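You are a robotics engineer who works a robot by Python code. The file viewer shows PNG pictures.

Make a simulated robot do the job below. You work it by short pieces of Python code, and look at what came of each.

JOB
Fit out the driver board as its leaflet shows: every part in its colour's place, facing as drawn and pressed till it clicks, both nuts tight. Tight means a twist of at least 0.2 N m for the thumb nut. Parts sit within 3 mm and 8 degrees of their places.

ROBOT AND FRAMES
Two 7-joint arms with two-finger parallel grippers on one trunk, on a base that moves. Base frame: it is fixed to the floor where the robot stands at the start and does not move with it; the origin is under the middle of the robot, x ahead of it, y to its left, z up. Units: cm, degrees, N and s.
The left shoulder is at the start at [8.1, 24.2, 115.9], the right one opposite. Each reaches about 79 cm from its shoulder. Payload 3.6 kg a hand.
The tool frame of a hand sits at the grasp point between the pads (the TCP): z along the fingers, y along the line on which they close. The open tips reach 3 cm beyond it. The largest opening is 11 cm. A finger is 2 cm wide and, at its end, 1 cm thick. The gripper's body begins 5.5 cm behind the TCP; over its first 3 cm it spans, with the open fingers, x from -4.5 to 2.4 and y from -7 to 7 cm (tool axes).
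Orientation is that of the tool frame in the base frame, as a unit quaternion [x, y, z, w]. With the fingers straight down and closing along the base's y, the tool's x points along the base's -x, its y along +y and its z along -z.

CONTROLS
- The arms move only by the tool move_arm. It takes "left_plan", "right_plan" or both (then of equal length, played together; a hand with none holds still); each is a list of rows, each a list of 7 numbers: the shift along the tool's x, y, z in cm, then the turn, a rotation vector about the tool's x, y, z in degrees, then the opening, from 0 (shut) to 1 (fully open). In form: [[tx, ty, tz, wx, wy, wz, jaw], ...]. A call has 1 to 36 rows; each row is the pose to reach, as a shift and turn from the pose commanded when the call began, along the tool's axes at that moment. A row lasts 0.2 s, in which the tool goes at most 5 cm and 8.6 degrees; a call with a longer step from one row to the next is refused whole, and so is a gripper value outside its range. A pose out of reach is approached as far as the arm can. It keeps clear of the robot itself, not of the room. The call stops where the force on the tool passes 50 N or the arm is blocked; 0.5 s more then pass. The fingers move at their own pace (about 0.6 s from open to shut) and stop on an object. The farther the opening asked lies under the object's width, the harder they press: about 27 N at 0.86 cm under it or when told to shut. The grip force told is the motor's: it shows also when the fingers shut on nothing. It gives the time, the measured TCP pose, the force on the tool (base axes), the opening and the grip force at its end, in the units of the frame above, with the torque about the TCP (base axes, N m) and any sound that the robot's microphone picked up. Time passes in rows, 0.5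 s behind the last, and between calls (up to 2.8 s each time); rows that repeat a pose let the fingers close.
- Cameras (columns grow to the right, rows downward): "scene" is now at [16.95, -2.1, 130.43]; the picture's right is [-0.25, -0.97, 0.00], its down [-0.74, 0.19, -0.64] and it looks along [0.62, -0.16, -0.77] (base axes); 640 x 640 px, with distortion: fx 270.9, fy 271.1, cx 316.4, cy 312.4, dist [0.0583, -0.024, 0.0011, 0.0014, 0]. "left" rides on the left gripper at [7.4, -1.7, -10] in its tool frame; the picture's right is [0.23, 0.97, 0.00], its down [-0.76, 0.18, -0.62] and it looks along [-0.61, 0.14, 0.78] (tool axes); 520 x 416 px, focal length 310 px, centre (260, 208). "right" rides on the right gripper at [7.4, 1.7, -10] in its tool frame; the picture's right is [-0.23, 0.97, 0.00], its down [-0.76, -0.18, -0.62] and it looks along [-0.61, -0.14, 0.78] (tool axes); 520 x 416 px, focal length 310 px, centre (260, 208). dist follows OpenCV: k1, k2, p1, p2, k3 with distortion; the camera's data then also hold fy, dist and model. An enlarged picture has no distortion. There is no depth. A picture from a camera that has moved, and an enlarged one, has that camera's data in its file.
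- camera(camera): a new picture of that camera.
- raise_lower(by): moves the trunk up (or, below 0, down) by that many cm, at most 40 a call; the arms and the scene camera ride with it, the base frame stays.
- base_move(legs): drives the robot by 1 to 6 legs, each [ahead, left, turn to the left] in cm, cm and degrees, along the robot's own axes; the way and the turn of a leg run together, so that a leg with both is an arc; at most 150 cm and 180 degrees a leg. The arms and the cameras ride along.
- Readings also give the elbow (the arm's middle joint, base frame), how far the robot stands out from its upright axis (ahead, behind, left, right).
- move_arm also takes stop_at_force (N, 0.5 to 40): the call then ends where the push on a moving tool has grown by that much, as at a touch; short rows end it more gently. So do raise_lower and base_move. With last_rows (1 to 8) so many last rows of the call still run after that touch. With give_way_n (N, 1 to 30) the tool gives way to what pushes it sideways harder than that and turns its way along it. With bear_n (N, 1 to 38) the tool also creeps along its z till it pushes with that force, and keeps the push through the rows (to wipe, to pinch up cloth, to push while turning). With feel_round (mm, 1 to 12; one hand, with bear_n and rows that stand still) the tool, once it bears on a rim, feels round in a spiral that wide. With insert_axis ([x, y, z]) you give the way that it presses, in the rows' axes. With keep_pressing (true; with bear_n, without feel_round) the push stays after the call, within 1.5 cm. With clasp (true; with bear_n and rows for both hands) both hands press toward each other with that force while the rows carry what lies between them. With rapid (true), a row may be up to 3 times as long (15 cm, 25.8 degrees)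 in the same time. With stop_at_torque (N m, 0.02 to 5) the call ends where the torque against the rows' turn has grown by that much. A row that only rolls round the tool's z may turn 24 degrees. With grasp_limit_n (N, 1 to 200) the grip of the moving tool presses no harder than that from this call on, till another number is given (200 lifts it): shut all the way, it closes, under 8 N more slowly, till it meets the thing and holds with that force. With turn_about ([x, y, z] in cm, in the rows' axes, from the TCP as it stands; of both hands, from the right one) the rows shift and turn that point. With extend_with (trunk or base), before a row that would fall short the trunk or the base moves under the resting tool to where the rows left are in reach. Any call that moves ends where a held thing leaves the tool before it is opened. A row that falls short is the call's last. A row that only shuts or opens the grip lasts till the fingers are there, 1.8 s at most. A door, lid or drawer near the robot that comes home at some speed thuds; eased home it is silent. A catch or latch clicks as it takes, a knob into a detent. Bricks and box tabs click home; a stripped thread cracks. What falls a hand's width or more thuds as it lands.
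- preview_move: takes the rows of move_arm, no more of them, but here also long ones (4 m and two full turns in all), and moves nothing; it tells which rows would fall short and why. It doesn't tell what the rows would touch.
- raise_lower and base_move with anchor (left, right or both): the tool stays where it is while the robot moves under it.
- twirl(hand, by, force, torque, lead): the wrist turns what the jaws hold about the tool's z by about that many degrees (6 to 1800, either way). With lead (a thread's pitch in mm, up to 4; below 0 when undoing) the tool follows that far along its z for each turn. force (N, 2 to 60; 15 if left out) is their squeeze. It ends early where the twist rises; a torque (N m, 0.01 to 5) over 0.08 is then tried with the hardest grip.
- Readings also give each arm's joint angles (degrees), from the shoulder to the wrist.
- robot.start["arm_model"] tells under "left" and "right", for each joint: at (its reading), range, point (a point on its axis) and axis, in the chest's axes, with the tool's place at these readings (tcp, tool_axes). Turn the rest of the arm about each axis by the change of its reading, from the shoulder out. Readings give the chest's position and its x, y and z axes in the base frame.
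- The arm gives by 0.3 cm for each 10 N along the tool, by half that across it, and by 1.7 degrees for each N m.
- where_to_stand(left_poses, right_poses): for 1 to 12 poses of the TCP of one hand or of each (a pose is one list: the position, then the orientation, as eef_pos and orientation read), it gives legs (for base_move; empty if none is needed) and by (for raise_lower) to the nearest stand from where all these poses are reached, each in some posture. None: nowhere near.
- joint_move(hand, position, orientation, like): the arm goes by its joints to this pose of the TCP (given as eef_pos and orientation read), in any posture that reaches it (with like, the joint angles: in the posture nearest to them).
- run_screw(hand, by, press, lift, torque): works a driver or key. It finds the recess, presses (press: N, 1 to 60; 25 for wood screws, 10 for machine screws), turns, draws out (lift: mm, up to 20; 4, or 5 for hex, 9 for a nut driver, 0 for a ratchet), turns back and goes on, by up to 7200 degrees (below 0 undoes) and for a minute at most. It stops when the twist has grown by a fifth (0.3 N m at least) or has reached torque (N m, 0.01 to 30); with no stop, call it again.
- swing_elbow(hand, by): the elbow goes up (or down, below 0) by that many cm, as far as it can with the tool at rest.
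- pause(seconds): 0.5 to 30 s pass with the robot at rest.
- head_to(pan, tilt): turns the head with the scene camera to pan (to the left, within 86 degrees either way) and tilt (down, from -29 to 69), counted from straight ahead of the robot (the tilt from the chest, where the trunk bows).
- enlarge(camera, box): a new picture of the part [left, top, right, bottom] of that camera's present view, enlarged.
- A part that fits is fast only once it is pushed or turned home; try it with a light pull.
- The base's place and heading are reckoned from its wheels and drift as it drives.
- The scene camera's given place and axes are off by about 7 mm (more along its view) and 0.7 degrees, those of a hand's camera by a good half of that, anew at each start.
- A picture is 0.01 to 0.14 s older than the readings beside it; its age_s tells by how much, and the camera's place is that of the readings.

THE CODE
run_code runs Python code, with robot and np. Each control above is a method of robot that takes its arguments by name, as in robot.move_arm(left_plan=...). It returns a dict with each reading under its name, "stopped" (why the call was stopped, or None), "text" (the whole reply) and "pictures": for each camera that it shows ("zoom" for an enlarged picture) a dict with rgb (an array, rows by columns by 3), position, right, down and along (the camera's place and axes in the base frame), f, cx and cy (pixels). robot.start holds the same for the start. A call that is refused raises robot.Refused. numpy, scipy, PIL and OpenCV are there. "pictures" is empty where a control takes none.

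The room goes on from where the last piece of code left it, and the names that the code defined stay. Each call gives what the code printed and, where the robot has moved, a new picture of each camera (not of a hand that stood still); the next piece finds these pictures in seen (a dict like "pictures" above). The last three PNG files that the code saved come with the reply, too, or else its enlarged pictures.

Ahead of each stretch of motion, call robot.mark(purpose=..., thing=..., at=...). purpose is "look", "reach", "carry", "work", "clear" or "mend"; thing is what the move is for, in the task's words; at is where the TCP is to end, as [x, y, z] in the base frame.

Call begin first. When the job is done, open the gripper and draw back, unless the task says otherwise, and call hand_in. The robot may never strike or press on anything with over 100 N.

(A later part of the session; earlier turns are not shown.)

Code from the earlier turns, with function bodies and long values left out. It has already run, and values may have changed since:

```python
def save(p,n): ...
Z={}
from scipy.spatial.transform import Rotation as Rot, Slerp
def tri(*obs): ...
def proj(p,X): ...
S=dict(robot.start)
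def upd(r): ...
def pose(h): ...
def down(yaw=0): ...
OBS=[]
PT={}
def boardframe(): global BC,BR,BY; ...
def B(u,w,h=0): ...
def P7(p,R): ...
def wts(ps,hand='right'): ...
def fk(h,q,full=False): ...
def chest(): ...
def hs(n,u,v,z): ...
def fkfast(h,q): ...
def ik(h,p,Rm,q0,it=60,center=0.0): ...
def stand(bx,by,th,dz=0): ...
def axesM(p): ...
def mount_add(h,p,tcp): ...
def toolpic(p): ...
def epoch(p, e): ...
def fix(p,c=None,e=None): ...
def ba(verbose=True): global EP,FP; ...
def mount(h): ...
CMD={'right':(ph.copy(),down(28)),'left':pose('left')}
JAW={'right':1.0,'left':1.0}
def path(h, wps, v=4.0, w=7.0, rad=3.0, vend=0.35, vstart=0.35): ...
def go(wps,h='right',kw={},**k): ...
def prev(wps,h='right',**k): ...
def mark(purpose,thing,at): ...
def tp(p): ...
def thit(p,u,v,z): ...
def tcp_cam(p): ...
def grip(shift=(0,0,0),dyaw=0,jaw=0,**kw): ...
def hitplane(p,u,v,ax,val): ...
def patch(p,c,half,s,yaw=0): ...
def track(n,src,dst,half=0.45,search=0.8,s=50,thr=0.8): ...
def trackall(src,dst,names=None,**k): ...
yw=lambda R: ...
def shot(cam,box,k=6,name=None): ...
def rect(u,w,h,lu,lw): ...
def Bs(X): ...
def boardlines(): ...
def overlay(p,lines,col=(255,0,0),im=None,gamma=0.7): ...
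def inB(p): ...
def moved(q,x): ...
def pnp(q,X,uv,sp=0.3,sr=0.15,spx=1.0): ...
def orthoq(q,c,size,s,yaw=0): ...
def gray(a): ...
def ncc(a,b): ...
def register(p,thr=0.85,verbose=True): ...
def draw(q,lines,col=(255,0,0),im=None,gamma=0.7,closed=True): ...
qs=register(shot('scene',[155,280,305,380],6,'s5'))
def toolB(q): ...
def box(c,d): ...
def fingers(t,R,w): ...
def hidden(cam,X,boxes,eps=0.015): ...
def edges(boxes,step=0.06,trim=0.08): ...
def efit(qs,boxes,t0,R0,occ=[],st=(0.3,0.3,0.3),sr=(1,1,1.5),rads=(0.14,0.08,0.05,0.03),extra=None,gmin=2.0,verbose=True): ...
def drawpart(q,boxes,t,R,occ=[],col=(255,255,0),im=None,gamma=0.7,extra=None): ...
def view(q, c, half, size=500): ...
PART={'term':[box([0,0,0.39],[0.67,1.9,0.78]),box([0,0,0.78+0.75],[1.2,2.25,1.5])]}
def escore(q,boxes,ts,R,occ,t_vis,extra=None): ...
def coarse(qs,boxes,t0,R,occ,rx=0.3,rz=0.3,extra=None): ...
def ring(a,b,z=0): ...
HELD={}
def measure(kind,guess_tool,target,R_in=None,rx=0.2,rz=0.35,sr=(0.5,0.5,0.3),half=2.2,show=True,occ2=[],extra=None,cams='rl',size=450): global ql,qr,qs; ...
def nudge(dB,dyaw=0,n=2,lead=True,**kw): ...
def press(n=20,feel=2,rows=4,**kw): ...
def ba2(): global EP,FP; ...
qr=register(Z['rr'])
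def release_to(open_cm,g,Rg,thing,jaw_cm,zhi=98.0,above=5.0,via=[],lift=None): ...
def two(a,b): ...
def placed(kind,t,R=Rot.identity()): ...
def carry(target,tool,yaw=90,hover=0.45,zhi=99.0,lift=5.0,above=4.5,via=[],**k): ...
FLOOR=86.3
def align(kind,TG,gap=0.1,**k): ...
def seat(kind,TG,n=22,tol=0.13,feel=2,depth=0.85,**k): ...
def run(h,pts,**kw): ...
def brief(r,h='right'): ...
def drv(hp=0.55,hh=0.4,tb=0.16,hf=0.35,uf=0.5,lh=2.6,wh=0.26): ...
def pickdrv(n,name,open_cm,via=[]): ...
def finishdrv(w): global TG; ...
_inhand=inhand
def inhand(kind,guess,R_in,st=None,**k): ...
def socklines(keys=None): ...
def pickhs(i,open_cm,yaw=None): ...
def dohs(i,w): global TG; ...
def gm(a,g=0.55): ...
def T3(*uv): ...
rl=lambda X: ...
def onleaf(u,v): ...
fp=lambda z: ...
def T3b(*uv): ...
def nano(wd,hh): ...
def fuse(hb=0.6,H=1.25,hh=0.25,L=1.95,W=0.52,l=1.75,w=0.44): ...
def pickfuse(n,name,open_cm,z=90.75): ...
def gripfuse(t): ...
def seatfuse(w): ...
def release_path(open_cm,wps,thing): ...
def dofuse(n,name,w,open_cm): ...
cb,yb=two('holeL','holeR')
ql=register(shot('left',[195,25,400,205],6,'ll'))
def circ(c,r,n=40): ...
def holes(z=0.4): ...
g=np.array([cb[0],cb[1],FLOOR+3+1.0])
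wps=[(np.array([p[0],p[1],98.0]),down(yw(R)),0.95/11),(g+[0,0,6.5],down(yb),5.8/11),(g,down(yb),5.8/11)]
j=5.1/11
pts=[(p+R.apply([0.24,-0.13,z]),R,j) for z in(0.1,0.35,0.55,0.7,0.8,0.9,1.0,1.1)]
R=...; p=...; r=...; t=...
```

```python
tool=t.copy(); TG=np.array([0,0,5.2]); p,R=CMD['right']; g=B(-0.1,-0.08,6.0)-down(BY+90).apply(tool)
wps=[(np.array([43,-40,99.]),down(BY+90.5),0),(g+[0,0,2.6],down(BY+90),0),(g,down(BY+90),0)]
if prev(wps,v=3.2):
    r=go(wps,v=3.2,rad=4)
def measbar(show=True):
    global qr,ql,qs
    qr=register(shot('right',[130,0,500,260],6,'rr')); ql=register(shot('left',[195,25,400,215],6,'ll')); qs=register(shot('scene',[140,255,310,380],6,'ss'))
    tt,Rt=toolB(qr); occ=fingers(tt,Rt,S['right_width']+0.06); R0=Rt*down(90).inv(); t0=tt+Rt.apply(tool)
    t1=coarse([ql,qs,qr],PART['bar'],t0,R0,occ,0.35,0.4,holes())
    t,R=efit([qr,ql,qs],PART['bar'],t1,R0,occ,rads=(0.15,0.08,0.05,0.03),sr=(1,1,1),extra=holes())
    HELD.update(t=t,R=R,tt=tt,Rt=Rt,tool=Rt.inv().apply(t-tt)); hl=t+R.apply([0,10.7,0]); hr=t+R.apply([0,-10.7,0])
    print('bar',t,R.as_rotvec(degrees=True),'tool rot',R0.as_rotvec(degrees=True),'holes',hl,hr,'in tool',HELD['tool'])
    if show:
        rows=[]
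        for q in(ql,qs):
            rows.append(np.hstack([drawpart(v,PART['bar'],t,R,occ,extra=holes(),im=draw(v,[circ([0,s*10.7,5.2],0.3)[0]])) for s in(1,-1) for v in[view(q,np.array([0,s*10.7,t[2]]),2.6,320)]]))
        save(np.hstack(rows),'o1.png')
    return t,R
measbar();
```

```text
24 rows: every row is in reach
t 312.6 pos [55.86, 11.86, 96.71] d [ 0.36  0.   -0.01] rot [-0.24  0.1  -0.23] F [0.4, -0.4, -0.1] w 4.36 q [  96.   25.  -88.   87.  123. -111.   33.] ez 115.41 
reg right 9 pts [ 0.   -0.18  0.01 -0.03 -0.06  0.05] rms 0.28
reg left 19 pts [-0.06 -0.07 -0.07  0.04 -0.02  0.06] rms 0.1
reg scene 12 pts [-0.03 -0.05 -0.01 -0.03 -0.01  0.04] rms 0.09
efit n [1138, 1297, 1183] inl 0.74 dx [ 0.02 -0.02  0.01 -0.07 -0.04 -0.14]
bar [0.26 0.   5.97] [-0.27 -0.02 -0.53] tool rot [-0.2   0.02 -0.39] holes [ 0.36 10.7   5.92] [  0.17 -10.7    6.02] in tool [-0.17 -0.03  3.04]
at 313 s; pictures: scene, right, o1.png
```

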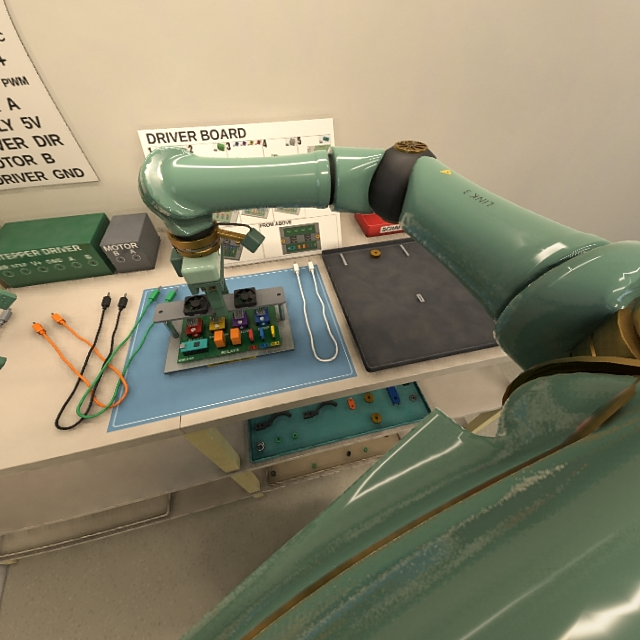

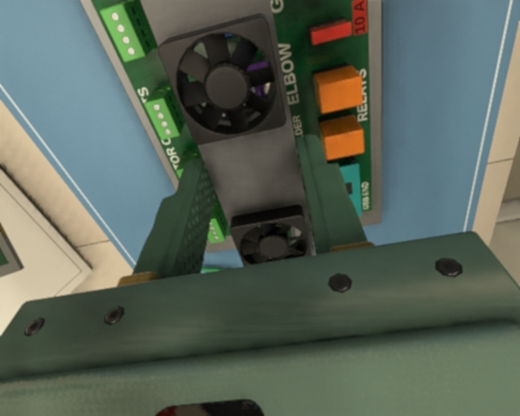

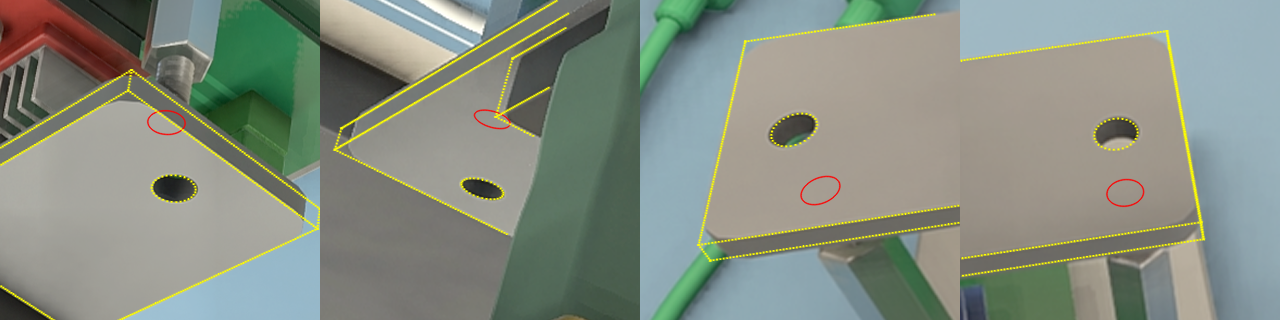

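```python
tool=HELD['tool']; p,R=CMD['right']
R2=Rot.from_rotvec(BR.apply([0.25,0,0.42]),degrees=True)*R
r=run('right',[(p+BR.apply([-0.17,-0.01,-0.6]),R2,0)])
measbar();
```

```text
t 313.1 pos [55.63, 11.78, 96.03] d [ 0.3  -0.09 -0.09] rot [-0.09  0.03 -0.24] F [0.1, 0.0, -0.4] w 4.36 q [  95.   25.  -87.   88.  122. -110.   32.] ez 115.08 
reg right 5 pts [-0.11 -0.04  0.08  0.01  0.01  0.02] rms 0.13
reg left 18 pts [-0.06 -0.08 -0.07  0.05 -0.02  0.06] rms 0.1
reg scene 12 pts [-0.03 -0.06 -0.01 -0.03 -0.01  0.04] rms 0.09
efit n [1117, 1300, 1017] inl 0.81 dx [ 0.01  0.01  0.02 -0.12 -0.21 -0.15]
bar [ 0.07 -0.07  5.31] [ 0.16 -0.13 -0.05] tool rot [0.28 0.08 0.1 ] holes [ 0.08 10.63  5.34] [  0.06 -10.77   5.28] in tool [-0.18 -0.02  3.04]
at 313 s; pictures: scene, right, o1.png
```

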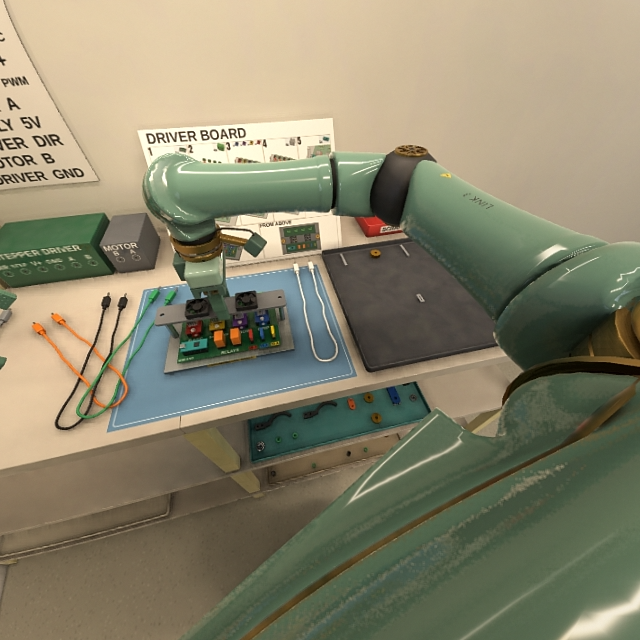

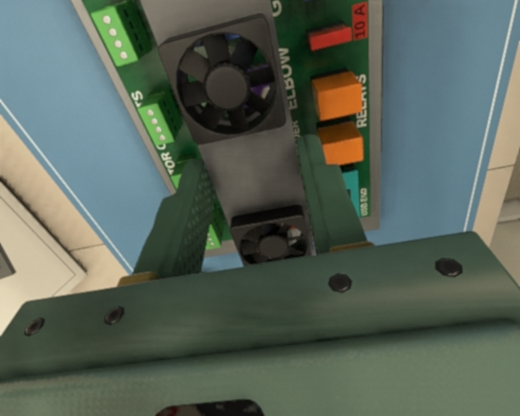

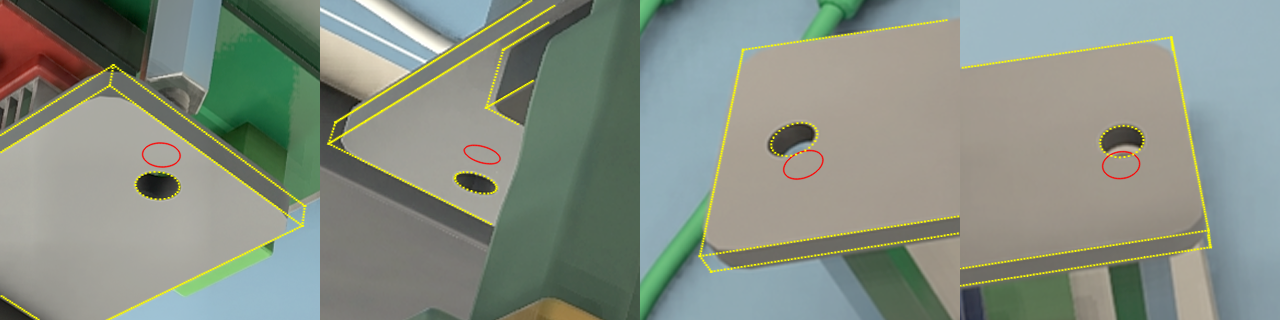

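```python
p,R=CMD['right']
r=run('right',[(p+BR.apply([-0.04,0.06,-z]),R,0) for z in(0.05,0.2,0.4,0.6)],stop_at_force=2.5)
t,R_=measbar(False)
hl=t+R_.apply([0,10.7,0]); hr=t+R_.apply([0,-10.7,0])
if max(hl[2],hr[2])<5.0 and not r['stopped']:
    p,R=CMD['right']; d=t[2]-3.95
    r=run('right',[(p-[0,0,z],R,0) for z in np.r_[np.linspace(0.25,d-0.1,3),d,d+0.1,d+0.2,d+0.3]],stop_at_force=4)
measbar();
```

```text
t 314.4 pos [55.53, 11.78, 95.41] d [ 0.23 -0.16 -0.11] rot [-0.09  0.03 -0.24] F [-0.1, 0.2, -0.5] w 4.36 q [  94.   25.  -88.   88.  121. -110.   32.] ez 114.66 
reg right 5 pts [ 0.06 -0.16  0.09  0.04 -0.    0.08] rms 0.17
reg left 17 pts [-0.06 -0.08 -0.07  0.04 -0.03  0.06] rms 0.1
reg scene 12 pts [-0.03 -0.05 -0.01 -0.03 -0.01  0.04] rms 0.09
efit n [1096, 1279, 1099] inl 0.79 dx [ 0.01  0.01 -0.01  0.03 -0.14 -0.13]
bar [ 0.01 -0.04  4.73] [ 0.28 -0.15 -0.  ] tool rot [ 0.25 -0.01  0.13] holes [ 0.01 10.66  4.78] [  0.01 -10.74   4.68] in tool [-0.18 -0.02  3.06]
t 315.9 pos [55.5, 11.81, 94.86] d [0. 0. 0.] rot [0. 0. 0.] F [-0.3, -0.1, -1.0] w 4.36 q [  94.   25.  -88.   88.  120. -109.   32.] ez 114.26 ["stopped in row 5 (right hand): the force on the tool changed by as much as was asked; the commanded pose now lies on the row's line, as far along as the tool got"]
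reg right 4 pts [ 0.11 -0.02  0.12  0.03 -0.01  0.08] rms 0.1
reg left 17 pts [-0.05 -0.07 -0.07  0.04 -0.02  0.06] rms 0.1
reg scene 12 pts [-0.02 -0.05 -0.01 -0.03 -0.01  0.04] rms 0.1
efit n [1143, 1257, 1062] inl 0.74 dx [ 0.01 -0.02  0.02 -0.2  -0.27 -0.11]
bar [-0.03 -0.1   4.09] [ 0.05 -0.18 -0.  ] tool rot [0.25 0.09 0.11] holes [-0.03 10.6   4.1 ] [ -0.03 -10.8    4.08] in tool [-0.18 -0.03  3.04]
at 316 s; pictures: scene, right, o1.png
```

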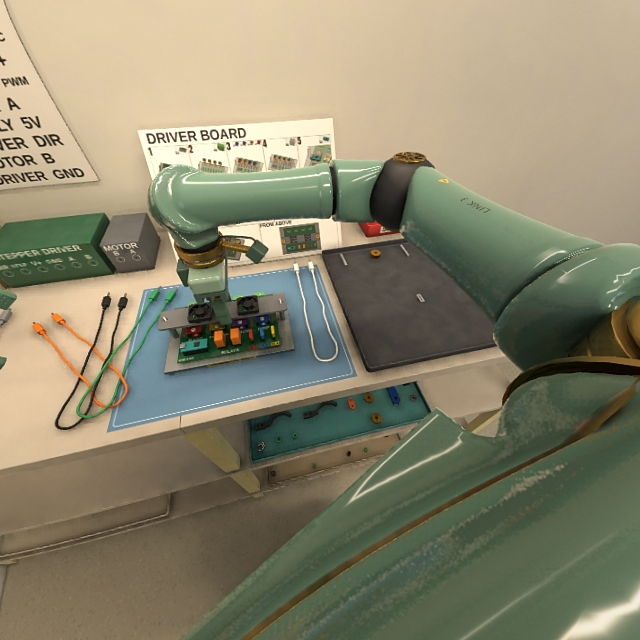

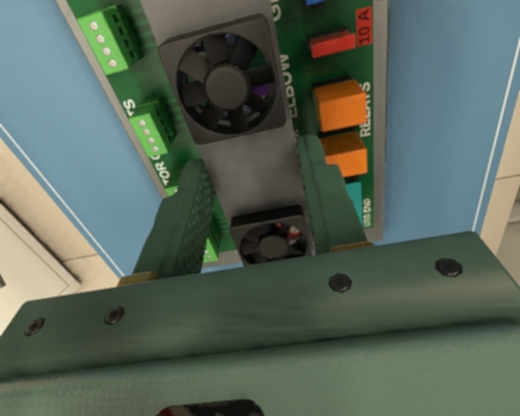

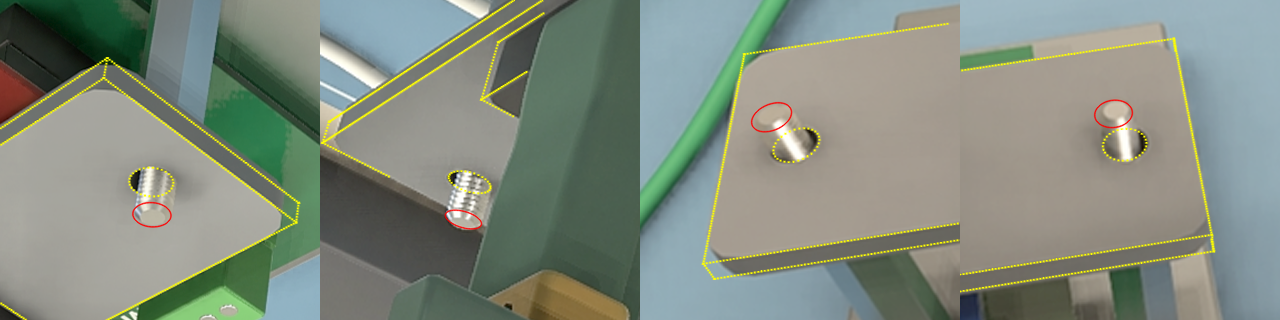

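```python
mark('work','fan bar',CMD['right'][0]-[0,0,0.1]); r=press(10,0,rows=3); HELD['deep']=0.033*max(0,S['right_ft_force'][2])
t,R_=measbar(False); placed('bar',[0,-0.05,t[2]])
PART['nut']=[box([0,0,0.8],[0.05,0.05,0.05])]
def cat(*c): return np.concatenate([x[0] for x in c]),np.concatenate([x[1] for x in c])
NX=cat(circ([0,0,1.2],0.3,50),circ([0,0,1.2],1.27,60))
g=np.array([PT['nutB'][0],PT['nutB'][1],FLOOR+3+0.75]); p,R=CMD['right']; yN=135
wps=[(np.array([p[0],p[1],99.3]),down(yw(R)),5.4/11),(np.array([60,-10,99.]),down(108),4.6/11),(g+[0,0,5.5],down(yN),3.9/11),(g,down(yN),3.9/11)]
print(hs('sT3',360,100,86.42),hs('sT3',360,80,87.8))
r=release_path(5.4,wps,'thumb nut')
if r:
    if np.linalg.norm(pose('right')[0]-CMD['right'][0])>0.3 or np.degrees((pose('right')[1]*CMD['right'][1].inv()).magnitude())>0.35: CMD['right']=pose('right')
    t,dy=_inhand('nut',[0,0,S['right_eef_pos'][2]-FLOOR-0.1],down(0).inv(),size=450,half=2.4,st=(.3,.3,.01),yaws=(0,),extra=NX)
```

```text
t 316.8 pos [55.48, 11.82, 94.84] d [0. 0. 0.] rot [0. 0. 0.] F [2.0, 0.4, 9.2] w 4.36 q [  94.   25.  -88.   88.  120. -109.   32.] ez 114.26 
went [-0.02  0.01 -0.02]
reg right 4 pts [-0.07  0.04  0.2   0.03  0.01  0.07] rms 0.1
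reg left 17 pts [-0.05 -0.07 -0.1  -0.   -0.03 -0.01] rms 0.1
reg scene 12 pts [-0.03 -0.06 -0.01 -0.03 -0.01  0.04] rms 0.1
efit n [1123, 1259, 1063] inl 0.79 dx [-0.01 -0.01  0.02 -0.18 -0.19 -0.12]
bar [-0.05 -0.08  4.07] [-0.01 -0.35  0.  ] tool rot [ 0.17 -0.16  0.12] holes [-0.05 10.62  4.07] [ -0.05 -10.78   4.07] in tool [-0.18 -0.03  3.06]
[ 70.3  -31.05  86.42] [ 70.   -30.59  87.8 ]
15 rows: every row is in reach
t 317.9 pos [55.59, 11.74, 94.7] d [ 0.11 -0.08 -0.14] rot [0.03 0.32 0.  ] F [-0.1, -0.3, 0.4] w 5.44 q [  94.   25.  -88.   88.  120. -109.   32.] ez 114.17 
t 321.5 pos [65.89, -27.59, 89.79] d [-0.05 -0.01 -0.26] rot [-0.   -0.   -0.03] F [-0.3, 0.3, 0.5] w 3.98 q [  73.   62.  -65.   69.  112. -106.  -82.] ez 110.64 
Traceback (most recent call last):
  File "code103", line 13, in <module>
    t,dy=_inhand('nut',[0,0,S['right_eef_pos'][2]-FLOOR-0.1],down(0).inv(),size=450,half=2.4,st=(.3,.3,.01),yaws=(0,),extra=NX)
         ~~~~~~~^^^^^^^^^^^^^^^^^^^^^^^^^^^^^^^^^^^^^^^^^^^^^^^^^^^^^^^^^^^^^^^^^^^^^^^^^^^^^^^^^^^^^^^^^^^^^^^^^^^^^^^^^^^^^^^
  File "code43", line 17, in inhand
    R=Rot.from_euler('z',y,degrees=True)*R_in; s=escore(q,PART[kind],ts,R,occ,np.array(guess,float),extra)
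                                                 ~~~~~~^^^^^^^^^^^^^^^^^^^^^^^^^^^^^^^^^^^^^^^^^^^^^^^^^^^
  File "code37", line 4, in escore
    if extra is not None: P=np.concatenate([P,extra[0]]);T=np.concatenate([T,extra[1]])
                            ~~~~~~~~~~~~~~^^^^^^^^^^^^^^
ValueError: all the input arrays must have same number of dimensions, but the array at index 0 has 1 dimension(s) and the array at index 1 has 2 dimension(s)
at 322 s; pictures: scene, right, 3331_zoom.png, 3332_zoom.png, 3333_zoom.png
```

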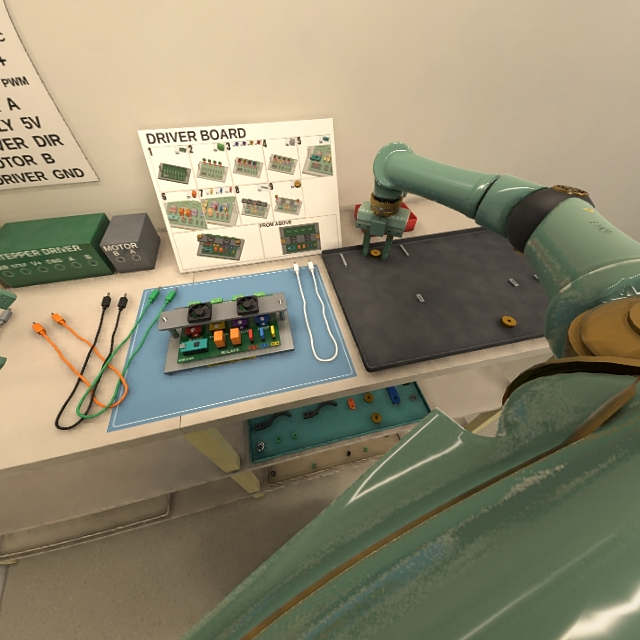

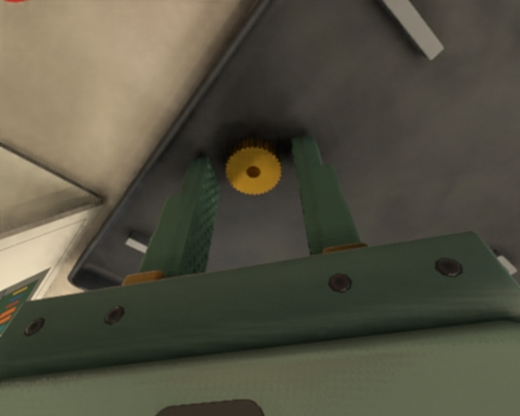

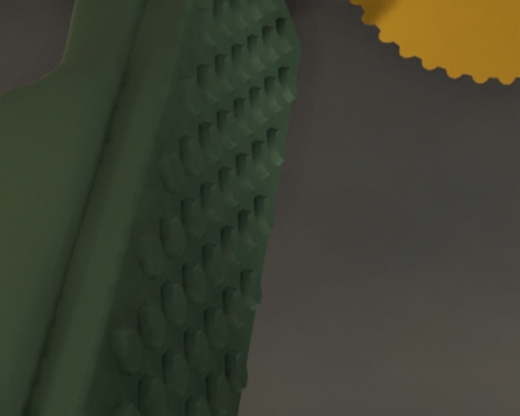

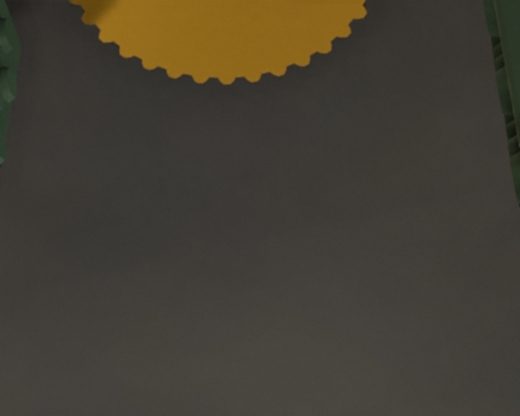

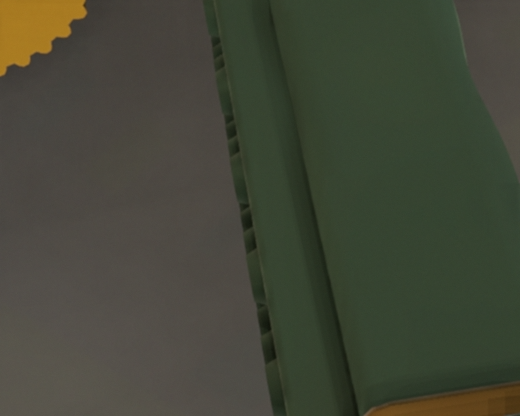

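```python
_edges=edges
def edges(boxes,step=0.06,trim=0.08):
    P,T=_edges(boxes,step,trim); return P.reshape(-1,3),T.reshape(-1,3)
t,dy=_inhand('nut',[0,0,S['right_eef_pos'][2]-FLOOR-0.1],down(0).inv(),size=500,half=2.0,st=(.3,.3,.003),yaws=(0,),extra=NX)
print(tcp_cam(Z['rh'])[0])
tt,Rt=tcp_cam(Z['rh']); q=fix(Z['rh']); uv=proj(tp(Z['rh']),t-[0,0,1.2])[0]
print(tri((q,*uv),(fix(Z['sT3']),*[o[2] for o in OBS if o[0]=='sT3' and o[1]=='nutB'][0]),(fix(Z['r4']),123,677)))
```

```text
efit n [93] inl 0.78 dx [-0.02  0.   -0.    0.02 -0.02  0.  ]
in tool [ 0.07 -0.03  3.39] dyaw -0.0
[ 65.78 -27.47  89.62]
(array([ 65.92, -27.59,  87.63]), [0.03, 0.02, 0.0])
at 322 s; pictures: o1.png
```

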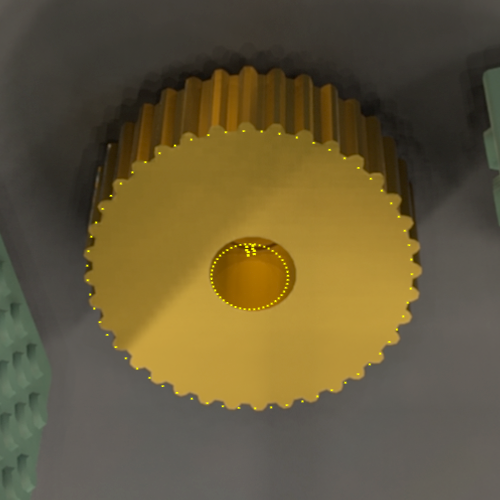

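```python
NX=cat(circ([0,0,1.2],0.335,50),circ([0,0,1.2],1.3,70))
t,dy=_inhand('nut',[0.14,-0.02,3.27],down(0).inv(),rx=0.15,show=False,st=(.3,.3,.003),yaws=(0,),extra=NX)
r=grip((t[0]*0.9,t[1],-0.08),0)
t,dy=_inhand('nut',[0,0,3.35],down(0).inv(),rx=0.2,show=False,st=(.3,.3,.003),yaws=(0,),extra=NX)
def measnut(w,guess,show=True,size=380):
    global qr,ql,qs
    qr=register(shot('right',[100,0,520,260],6,'rr')); ql=register(shot('left',[170,25,420,215],6,'ll')); qs=register(shot('scene',[140,255,310,380],6,'ss'))
    tt,Rt=toolB(qr); occ=fingers(tt,Rt,S['right_width']+0.08); R0=Rot.identity(); t0=tt+Rt.apply(guess)
    t1=coarse([qr,ql,qs],PART['nut'],t0,R0,occ,0.25,0.3,NX)
    t,R=efit([qr,ql,qs],PART['nut'],t1,R0,occ,rads=(0.07,0.05,0.04),sr=(1,1,.01),extra=NX)
    HELD.update(t=t,R=R,tt=tt,Rt=Rt,tool=Rt.inv().apply(t-tt),err=np.array([0,w,5.2])-t)
    print('nut',t,R.as_rotvec(degrees=True),'tool',tt,'tilt',Rt.apply([0,0,1])[:2]*57.3,'in tool',HELD['tool'],'err',HELD['err'])
    if show: save(np.hstack([drawpart(v,PART['nut'],t,R,occ,col=(0,255,255),extra=NX,im=draw(v,[circ([0,w,5.2],0.3)[0],circ([0,w,4.45],0.35)[0]])) for q in(qr,ql,qs) for v in[view(q,t+[0,0,0.2],2.3,size)]]),'o1.png')
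    return t
if 2.3<S['right_width']<2.75:
    p,R=CMD['right']; Y0=215; g=B(-0.1,-10.78,5.2+0.7)-down(Y0).apply(t)
    wps=[(p+[-0.3,0.5,5],down(140),0),(np.array([59,-12,99.5]),down(180),0),(g+[0,0,2.8],down(Y0),0),(g,down(Y0),0)]
    if prev(wps):
        mark('carry','thumb nut',g); r=go(wps); measnut(-10.7,t)
```

```text
efit n [102] inl 0.97 dx [-0.01 -0.02  0.    0.03  0.02 -0.  ]
in tool [0.16 0.02 3.27] dyaw 0.0
t 322.2 pos [66.02, -27.62, 89.89] d [-0.01  0.08 -0.24] rot [-0.   -0.   -0.03] F [0.4, 0.0, 0.0] w 2.48 q [  74.   61.  -65.   68.  112. -106.  -82.] ez 110.67 
efit n [95] inl 0.92 dx [ 0.01  0.    0.    0.03  1.   -0.02]
in tool [-0.07 -0.02  3.35] dyaw 0.02
15 rows: every row is in reach
t 325.7 pos [53.92, 1.58, 96.76] d [-0.01  0.07 -0.18] rot [0.18 0.18 0.02] F [0.3, 0.1, -0.3] w 2.48 q [  80.   41.  -68.  105.  125. -129.  -94.] ez 110.1 
register failed 0
reg left 18 pts [-0.05 -0.08 -0.09  0.   -0.03 -0.01] rms 0.08
reg scene 12 pts [-0.02 -0.06 -0.01 -0.03 -0.01  0.04] rms 0.1
efit n [90, 24, 72] inl 0.85 dx [-0.03  0.04  0.01  1.43  1.34  0.  ]
nut [ -0.1  -10.64   5.65] [1.43 1.34 0.  ] tool [  0.01 -10.63   8.99] tilt [-0.22  0.08] in tool [-0.08 -0.05  3.34] err [ 0.1  -0.06 -0.45]
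at 326 s; pictures: scene, right, o1.png
```

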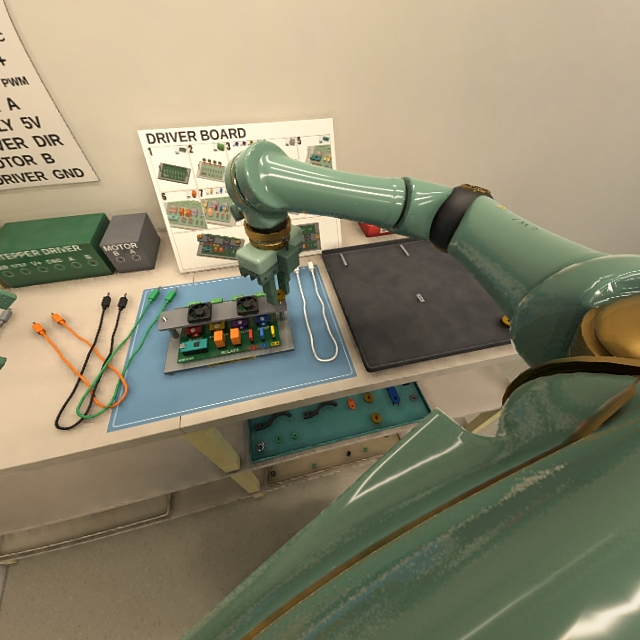

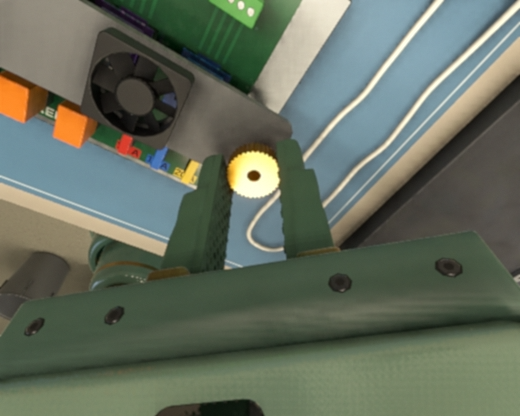

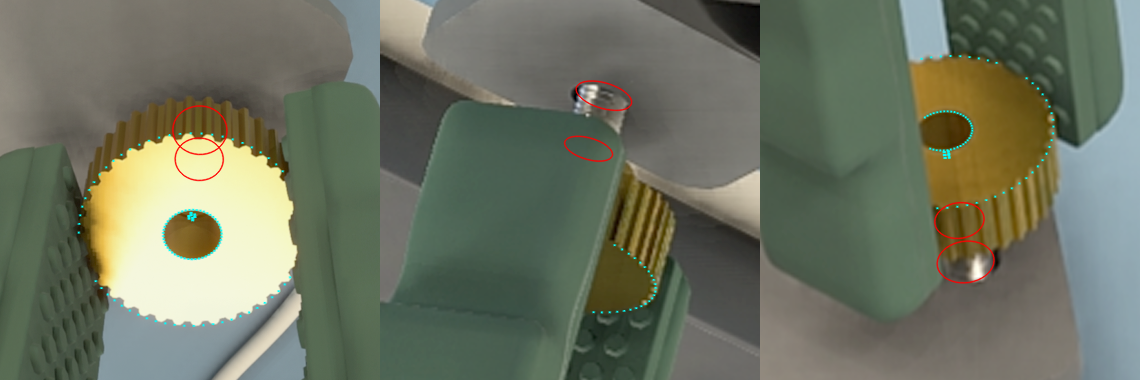

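```python
BARP=[np.array([-0.05,-0.08,4.07]),Rot.identity()]
def reg_bar(p,ql,qs):
    q=inB(p); tt,Rt=toolB(q); occ=fingers(tt,Rt,S['right_width']+0.1)+[(tt,Rt,box([0,0,2.6],[2.7,2.7,1.3]))]
    t,R=efit([ql,qs],PART['bar'],BARP[0],BARP[1],occ,rads=(0.06,0.04,0.03),sr=(.3,.3,.3),extra=holes(),verbose=False); BARP[:]=[t,R]
    t1=coarse([q],PART['bar'],t,R,occ,0.3,0)
    t2,R2=efit([q],PART['bar'],t1,R,occ,rads=(0.1,0.06,0.04),st=(.3,.3,.05),sr=(.03,.03,.1))
    D=R*R2.inv(); r=dict(q); r.update(position=t+D.apply(q['position']-t2),right=D.apply(q['right']),down=D.apply(q['down']),along=D.apply(q['along']))
    print('bar',t,R.as_rotvec(degrees=True),'cam shift',r['position']-q['position']); return r
def measnut(w,guess,show=True,size=380,tgt=None):
    global qr,ql,qs
    ql=register(shot('left',LBOX,6,'ll')); qs=register(shot('scene',[140,255,310,380],6,'ss')); qr=reg_bar(shot('right',[0,0,520,270],4,'rr'),ql,qs)
    tt,Rt=toolB(qr); occ=fingers(tt,Rt,S['right_width']+0.08); R0=Rot.identity(); t0=tt+Rt.apply(guess)
    t1=coarse([qr,ql,qs],PART['nut'],t0,R0,occ,0.2,0.3,NX)
    t,R=efit([qr,ql,qs],PART['nut'],t1,R0,occ,rads=(0.07,0.05,0.04),sr=(.2,.2,.01),extra=NX)
    HELD.update(t=t,R=R,tt=tt,Rt=Rt,tool=Rt.inv().apply(t-tt),err=np.array([0,w,5.2])-t)
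    print('nut',t,R.as_rotvec(degrees=True),'tool',tt,'tilt',Rt.apply([0,0,1])[:2]*57.3,'in tool',HELD['tool'],'err',HELD['err'])
    if show: save(np.hstack([drawpart(v,PART['nut'],t,R,occ,col=(0,255,255),extra=NX,im=draw(v,[circ([0,w,5.2],0.3)[0],circ([0,w,4.47],0.3)[0]])) for q in(qr,ql,qs) for v in[view(q,t+[0,0,0.2],2.3,size)]]),'o1.png')
    return t
LBOX=[170,25,420,215]
measnut(-10.72,HELD['tool']);
```

```text
reg left 18 pts [-0.05 -0.08 -0.09  0.   -0.02 -0.01] rms 0.08
reg scene 12 pts [-0.02 -0.06 -0.01 -0.03 -0.01  0.04] rms 0.1
efit n [723] inl 0.67 dx [-0.07  0.04 -0.06  0.66 -0.   -0.04]
bar [-0.01 -0.07  4.07] [-0.03 -0.03  0.01] cam shift [0.07 0.17 0.14]
efit n [99, 22, 79] inl 0.8 dx [-0.03  0.02  0.01 -0.    1.63  0.  ]
nut [ -0.12 -10.69   5.67] [-0.    1.63  0.  ] tool [  0.08 -10.58   9.17] tilt [-0.22 -0.59] in tool [-0.19 -0.08  3.51] err [ 0.12 -0.03 -0.47]
at 326 s; pictures: o1.png
```

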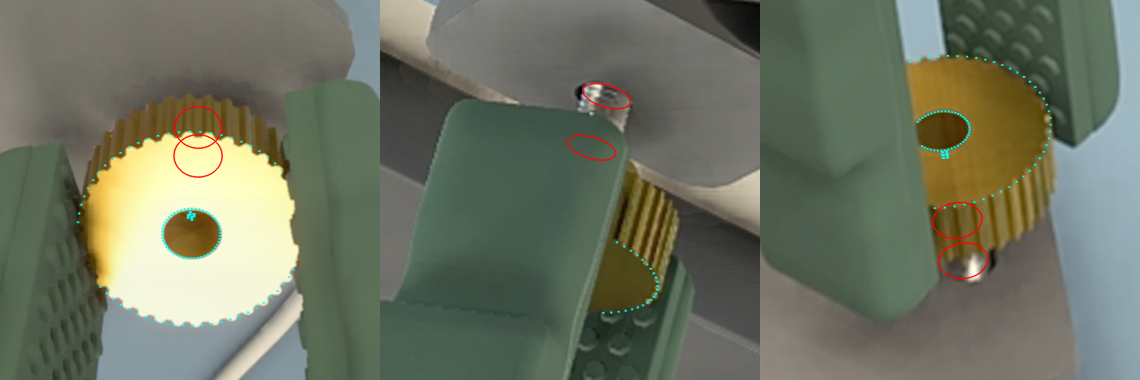

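```python
p,R=CMD['right']
r=run('right',[(p+BR.apply([0.05,-0.03,-z]),R,0) for z in(0.15,0.3,0.45,0.55,0.65,0.75,0.85)],stop_at_force=2.5)
def reg_bar(p,ql,qs):
    q=inB(p); tt,Rt=toolB(q); occ=fingers(tt,Rt,S['right_width']+0.1)+[(tt,Rt,box([0,0,2.6],[2.7,2.7,1.3]))]
    t,R=efit([ql,qs],PART['bar'],BARP[0],BARP[1],occ,rads=(0.06,0.04,0.03),sr=(.3,.3,.3),extra=holes(),verbose=False); BARP[:]=[t,R]
    t2=coarse([q],PART['bar'],t,R,occ,0.3,0,holes())
    r=dict(q); r.update(position=q['position']+t-t2); print('bar',t,R.as_rotvec(degrees=True),'cam shift',t-t2); return r
measnut(-10.72,[-0.08,-0.03,3.35]);
```

```text
t 327.4 pos [54.05, 1.42, 96.01] d [0. 0. 0.] rot [0. 0. 0.] F [0.7, -1.2, -1.9] w 2.48 q [  80.   41.  -68.  105.  124. -128.  -94.] ez 109.75 ["stopped in row 6 (right hand): the force on the tool changed by as much as was asked; the commanded pose now lies on the row's line, as far along as the tool got"]
reg left 18 pts [-0.05 -0.07 -0.1  -0.   -0.03 -0.01] rms 0.08
reg scene 12 pts [-0.03 -0.05 -0.01 -0.03 -0.01  0.04] rms 0.1
bar [ 0.   -0.06  4.06] [ 0.01 -0.03  0.05] cam shift [0.02 0.07 0.  ]
efit n [92, 24, 67] inl 0.78 dx [ 0.01  0.01  0.    0.03  0.   -0.  ]
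nut [  0.03 -10.73   5.08] [ 0.03  0.   -0.  ] tool [  0.07 -10.7    8.35] tilt [-0.09 -0.04] in tool [-0.04 -0.    3.27] err [-0.03  0.01  0.12]
at 327 s; pictures: scene, right, o1.png
```

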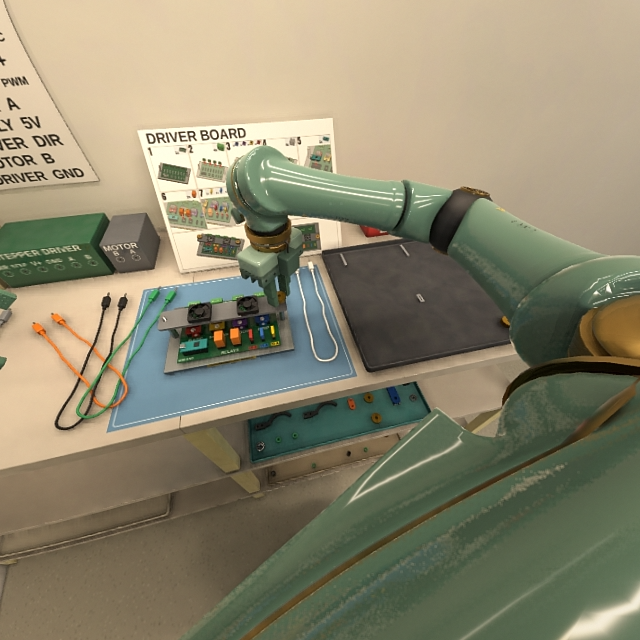

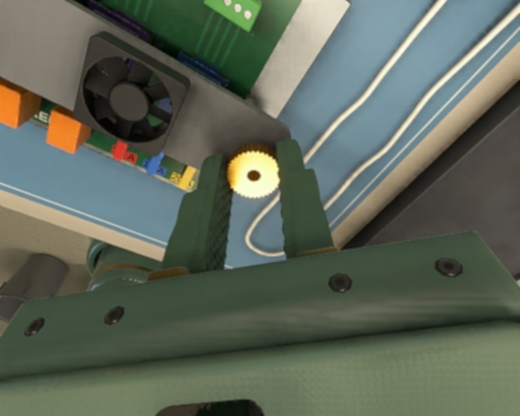

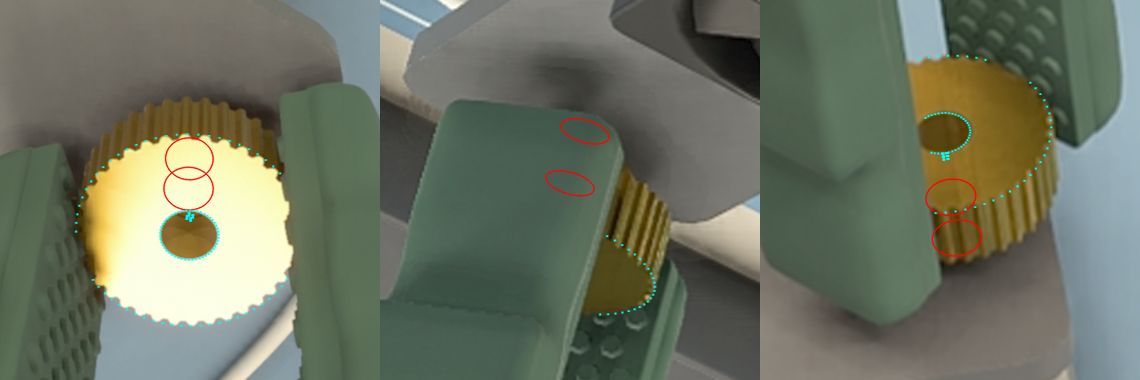

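```python
mark('work','thumb nut',CMD['right'][0]-[0,0,0.6])
rows=[[0,0,0,0,0,float(a),0] for a in [0,10,25,45,65,85,105,125,145,165,185,205,225,240]]
print(robot.preview_move(right_plan=rows)['text'])
r=upd(robot.move_arm(right_plan=rows,bear_n=4,stop_at_torque=0.15)); CMD['right']=pose('right'); brief(r); print(r['right_moment'],yw(pose('right')[1]))
measnut(-10.72,HELD['tool']);
```

```text
every row is in reach
t 330.6 pos [53.85, 1.4, 96.03] d [0. 0. 0.] rot [0. 0. 0.] F [-0.4, -2.9, 2.9] w 2.48 q [ 110.   42. -108.  105.  123.  -94.  129.] ez 120.75 
[0.02, -0.01, 0.01] -24.710070092102516
reg left 19 pts [-0.06 -0.08 -0.09  0.   -0.03 -0.01] rms 0.09
reg scene 12 pts [-0.03 -0.05 -0.01 -0.03 -0.01  0.04] rms 0.1
bar [-0.01 -0.05  4.07] [ 0.02 -0.02  0.04] cam shift [-0.05  0.12  0.  ]
efit n [96, 51, 103] inl 0.67 dx [-0.01 -0.04 -0.04  0.01  2.44 -0.  ]
nut [ -0.02 -10.72   5.02] [ 0.01  2.44 -0.  ] tool [ -0.03 -10.66   8.3 ] tilt [-0.08 -0.27] in tool [-0.03 -0.04  3.29] err [0.02 0.   0.18]
at 331 s; pictures: scene, right, o1.png
```

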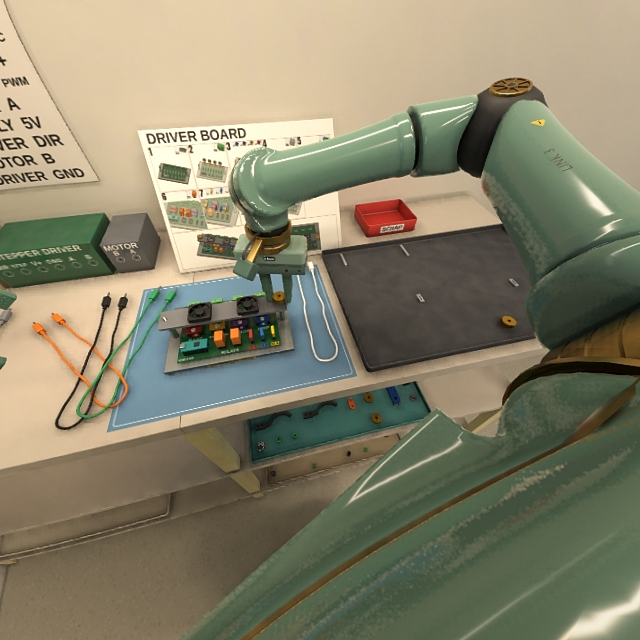

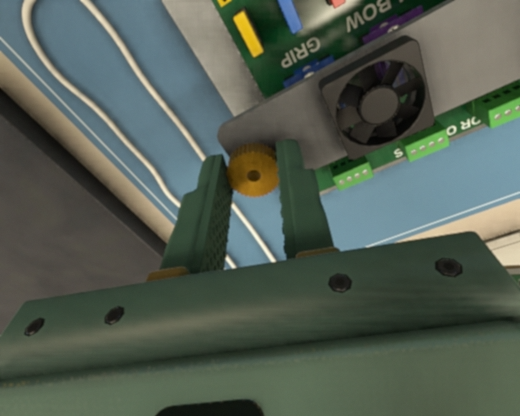

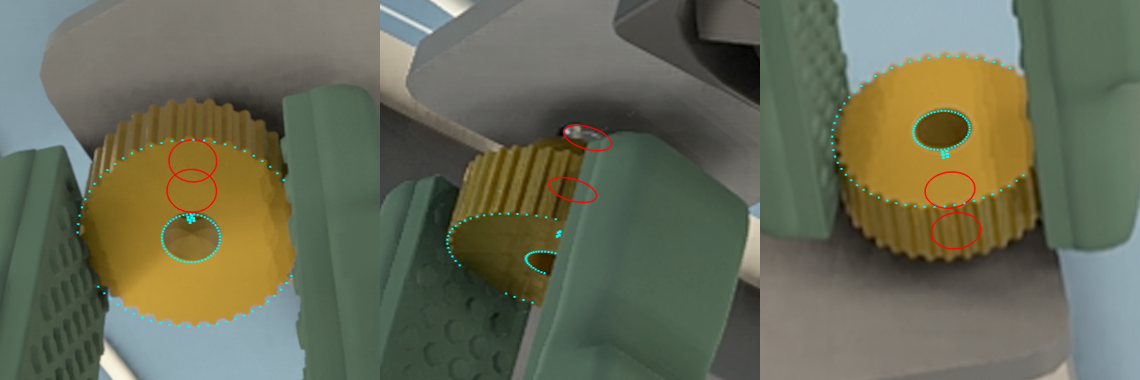

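```python
z0=pose('right')[0]
r=upd(robot.move_arm(right_plan=[[0,0,-z,0,0,0,0] for z in(0.08,0.16,0.24,0.24,0.24)],stop_at_force=8)); CMD['right']=pose('right'); brief(r); print(r.get('right_mean force'),pose('right')[0]-z0)
measnut(-10.72,HELD['tool'],size=250);
```

```text
t 331.8 pos [53.85, 1.39, 96.03] d [0. 0. 0.] rot [0. 0. 0.] F [-1.3, 0.2, -1.3] w 2.48 q [ 110.   42. -108.  105.  123.  -93.  129.] ez 120.75 
[-1.24, -0.7, -1.55] [ 0.   -0.01  0.  ]
reg left 19 pts [-0.16 -0.05 -0.14 -0.06 -0.    0.11] rms 0.1
reg scene 12 pts [-0.03 -0.05 -0.01 -0.03 -0.01  0.04] rms 0.1
bar [-0.01 -0.05  4.07] [0.04 0.01 0.04] cam shift [-0.05  0.12  0.  ]
efit n [98, 52, 103] inl 0.75 dx [-0.01 -0.03 -0.03  0.01  2.36 -0.  ]
nut [ -0.02 -10.72   5.01] [ 0.01  2.36 -0.  ] tool [ -0.03 -10.66   8.31] tilt [-0.11 -0.23] in tool [-0.03 -0.04  3.29] err [0.02 0.   0.19]
at 332 s; pictures: scene, o1.png
```

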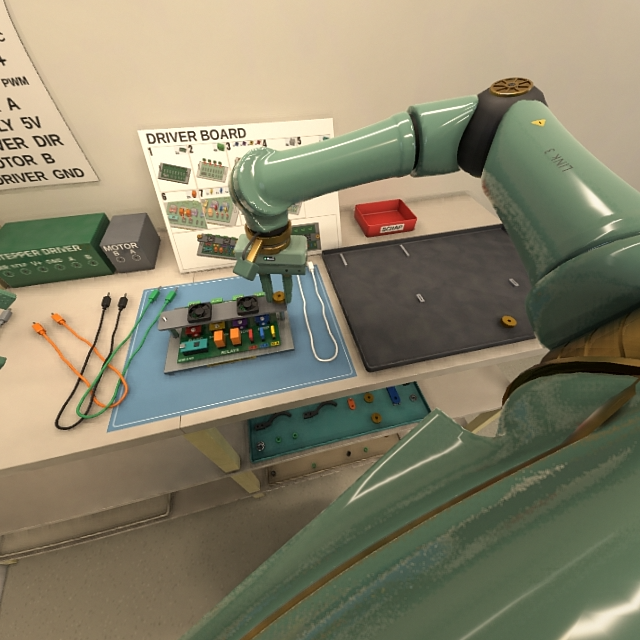

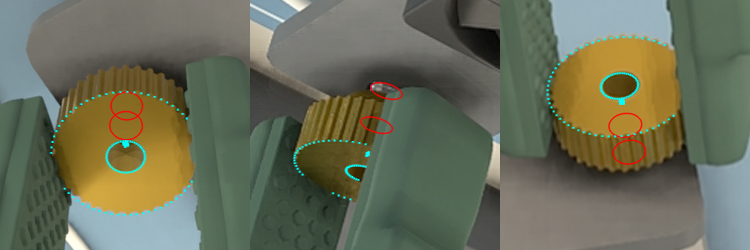

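```python
r=upd(robot.twirl(hand='right',by=720,force=15,torque=0.3,lead=1.0)); CMD['right']=pose('right'); JAW['right']=S['right_width']/11; brief(r); print(yw(pose('right')[1]))
measnut(-10.72,HELD['tool'],size=330);
```

```text
t 375.1 pos [54.0, 1.47, 95.98] d [0. 0. 0.] rot [0. 0. 0.] F [-0.5, -0.1, 0.0] w 3.97 q [ 111.   42. -110.  105.  123.  -92.  129.] ez 121.48 ['fingers rolled: 720.0', 'strokes: 5']
-25.542584002191777
reg left 19 pts [-0.18 -0.05 -0.14 -0.06 -0.    0.13] rms 0.1
reg scene 12 pts [-0.02 -0.05 -0.01 -0.04 -0.01  0.05] rms 0.1
bar [-0.01 -0.05  4.07] [0.04 0.01 0.04] cam shift [-0.05  0.17  0.  ]
efit n [111, 96, 120] inl 0.67 dx [-0.02 -0.04 -0.03  0.02  1.87 -0.  ]
nut [ -0.02 -10.73   4.82] [ 0.02  1.87 -0.  ] tool [  0.1  -10.66   8.26] tilt [ 0.37 -0.08] in tool [ 0.12 -0.1   3.44] err [0.02 0.01 0.38]
at 375 s; pictures: scene, right, o1.png
```

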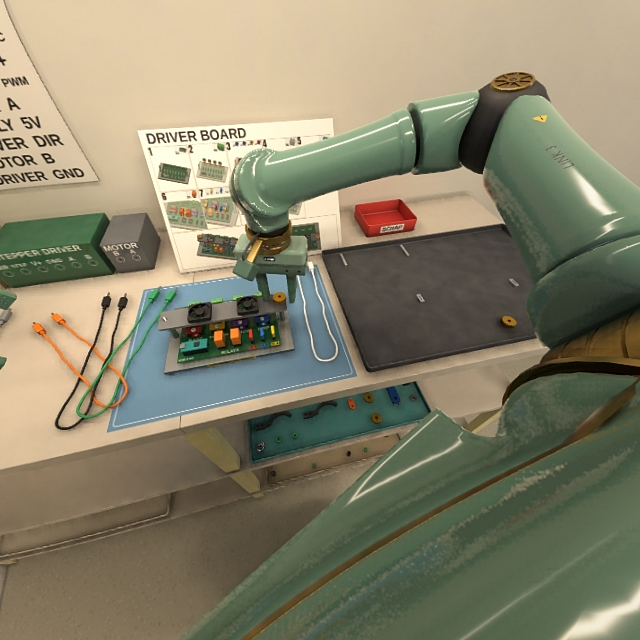

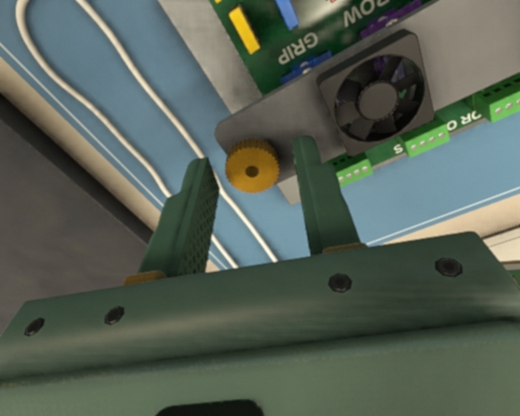

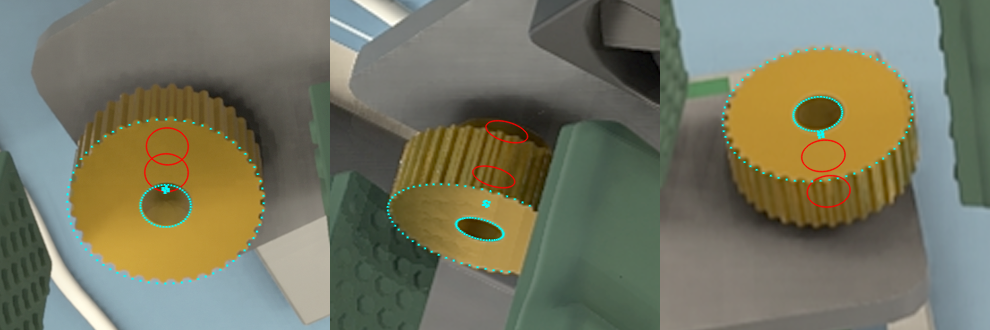

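```python
r=upd(robot.twirl(hand='right',by=1600,force=15,torque=0.3,lead=1.0)); CMD['right']=pose('right'); JAW['right']=S['right_width']/11; brief(r); print(yw(pose('right')[1]),r['right_moment'])
measnut(-10.72,[0.05,-0.05,3.5],size=330);
```

```text
t 417.0 pos [53.86, 1.34, 95.8] d [0. 0. 0.] rot [0. 0. 0.] F [1.1, 1.2, -0.7] w 3.85 q [ 110.   43. -108.  106.  123.  -93.  112.] ez 120.4 ['fingers rolled: 522.0', 'strokes: 5', 'stopped: the twist at the wrist rose to the torque asked for']
-8.024795777798246 [0.03, 0.04, 0.0]
reg left 19 pts [-0.18 -0.06 -0.14 -0.07  0.    0.16] rms 0.1
reg scene 12 pts [-0.01 -0.05 -0.   -0.05 -0.01  0.07] rms 0.11
bar [-0.01 -0.05  4.07] [0.01 0.01 0.02] cam shift [-0.03  0.17  0.  ]
efit n [96, 40, 120] inl 0.68 dx [ 0.01 -0.06 -0.05  0.01  2.14 -0.  ]
nut [ -0.01 -10.73   4.67] [ 0.01  2.14 -0.  ] tool [ -0.02 -10.7    8.06] tilt [-0.11 -0.24] in tool [-0.02 -0.02  3.38] err [0.01 0.01 0.53]
at 417 s; pictures: scene, right, o1.png
```

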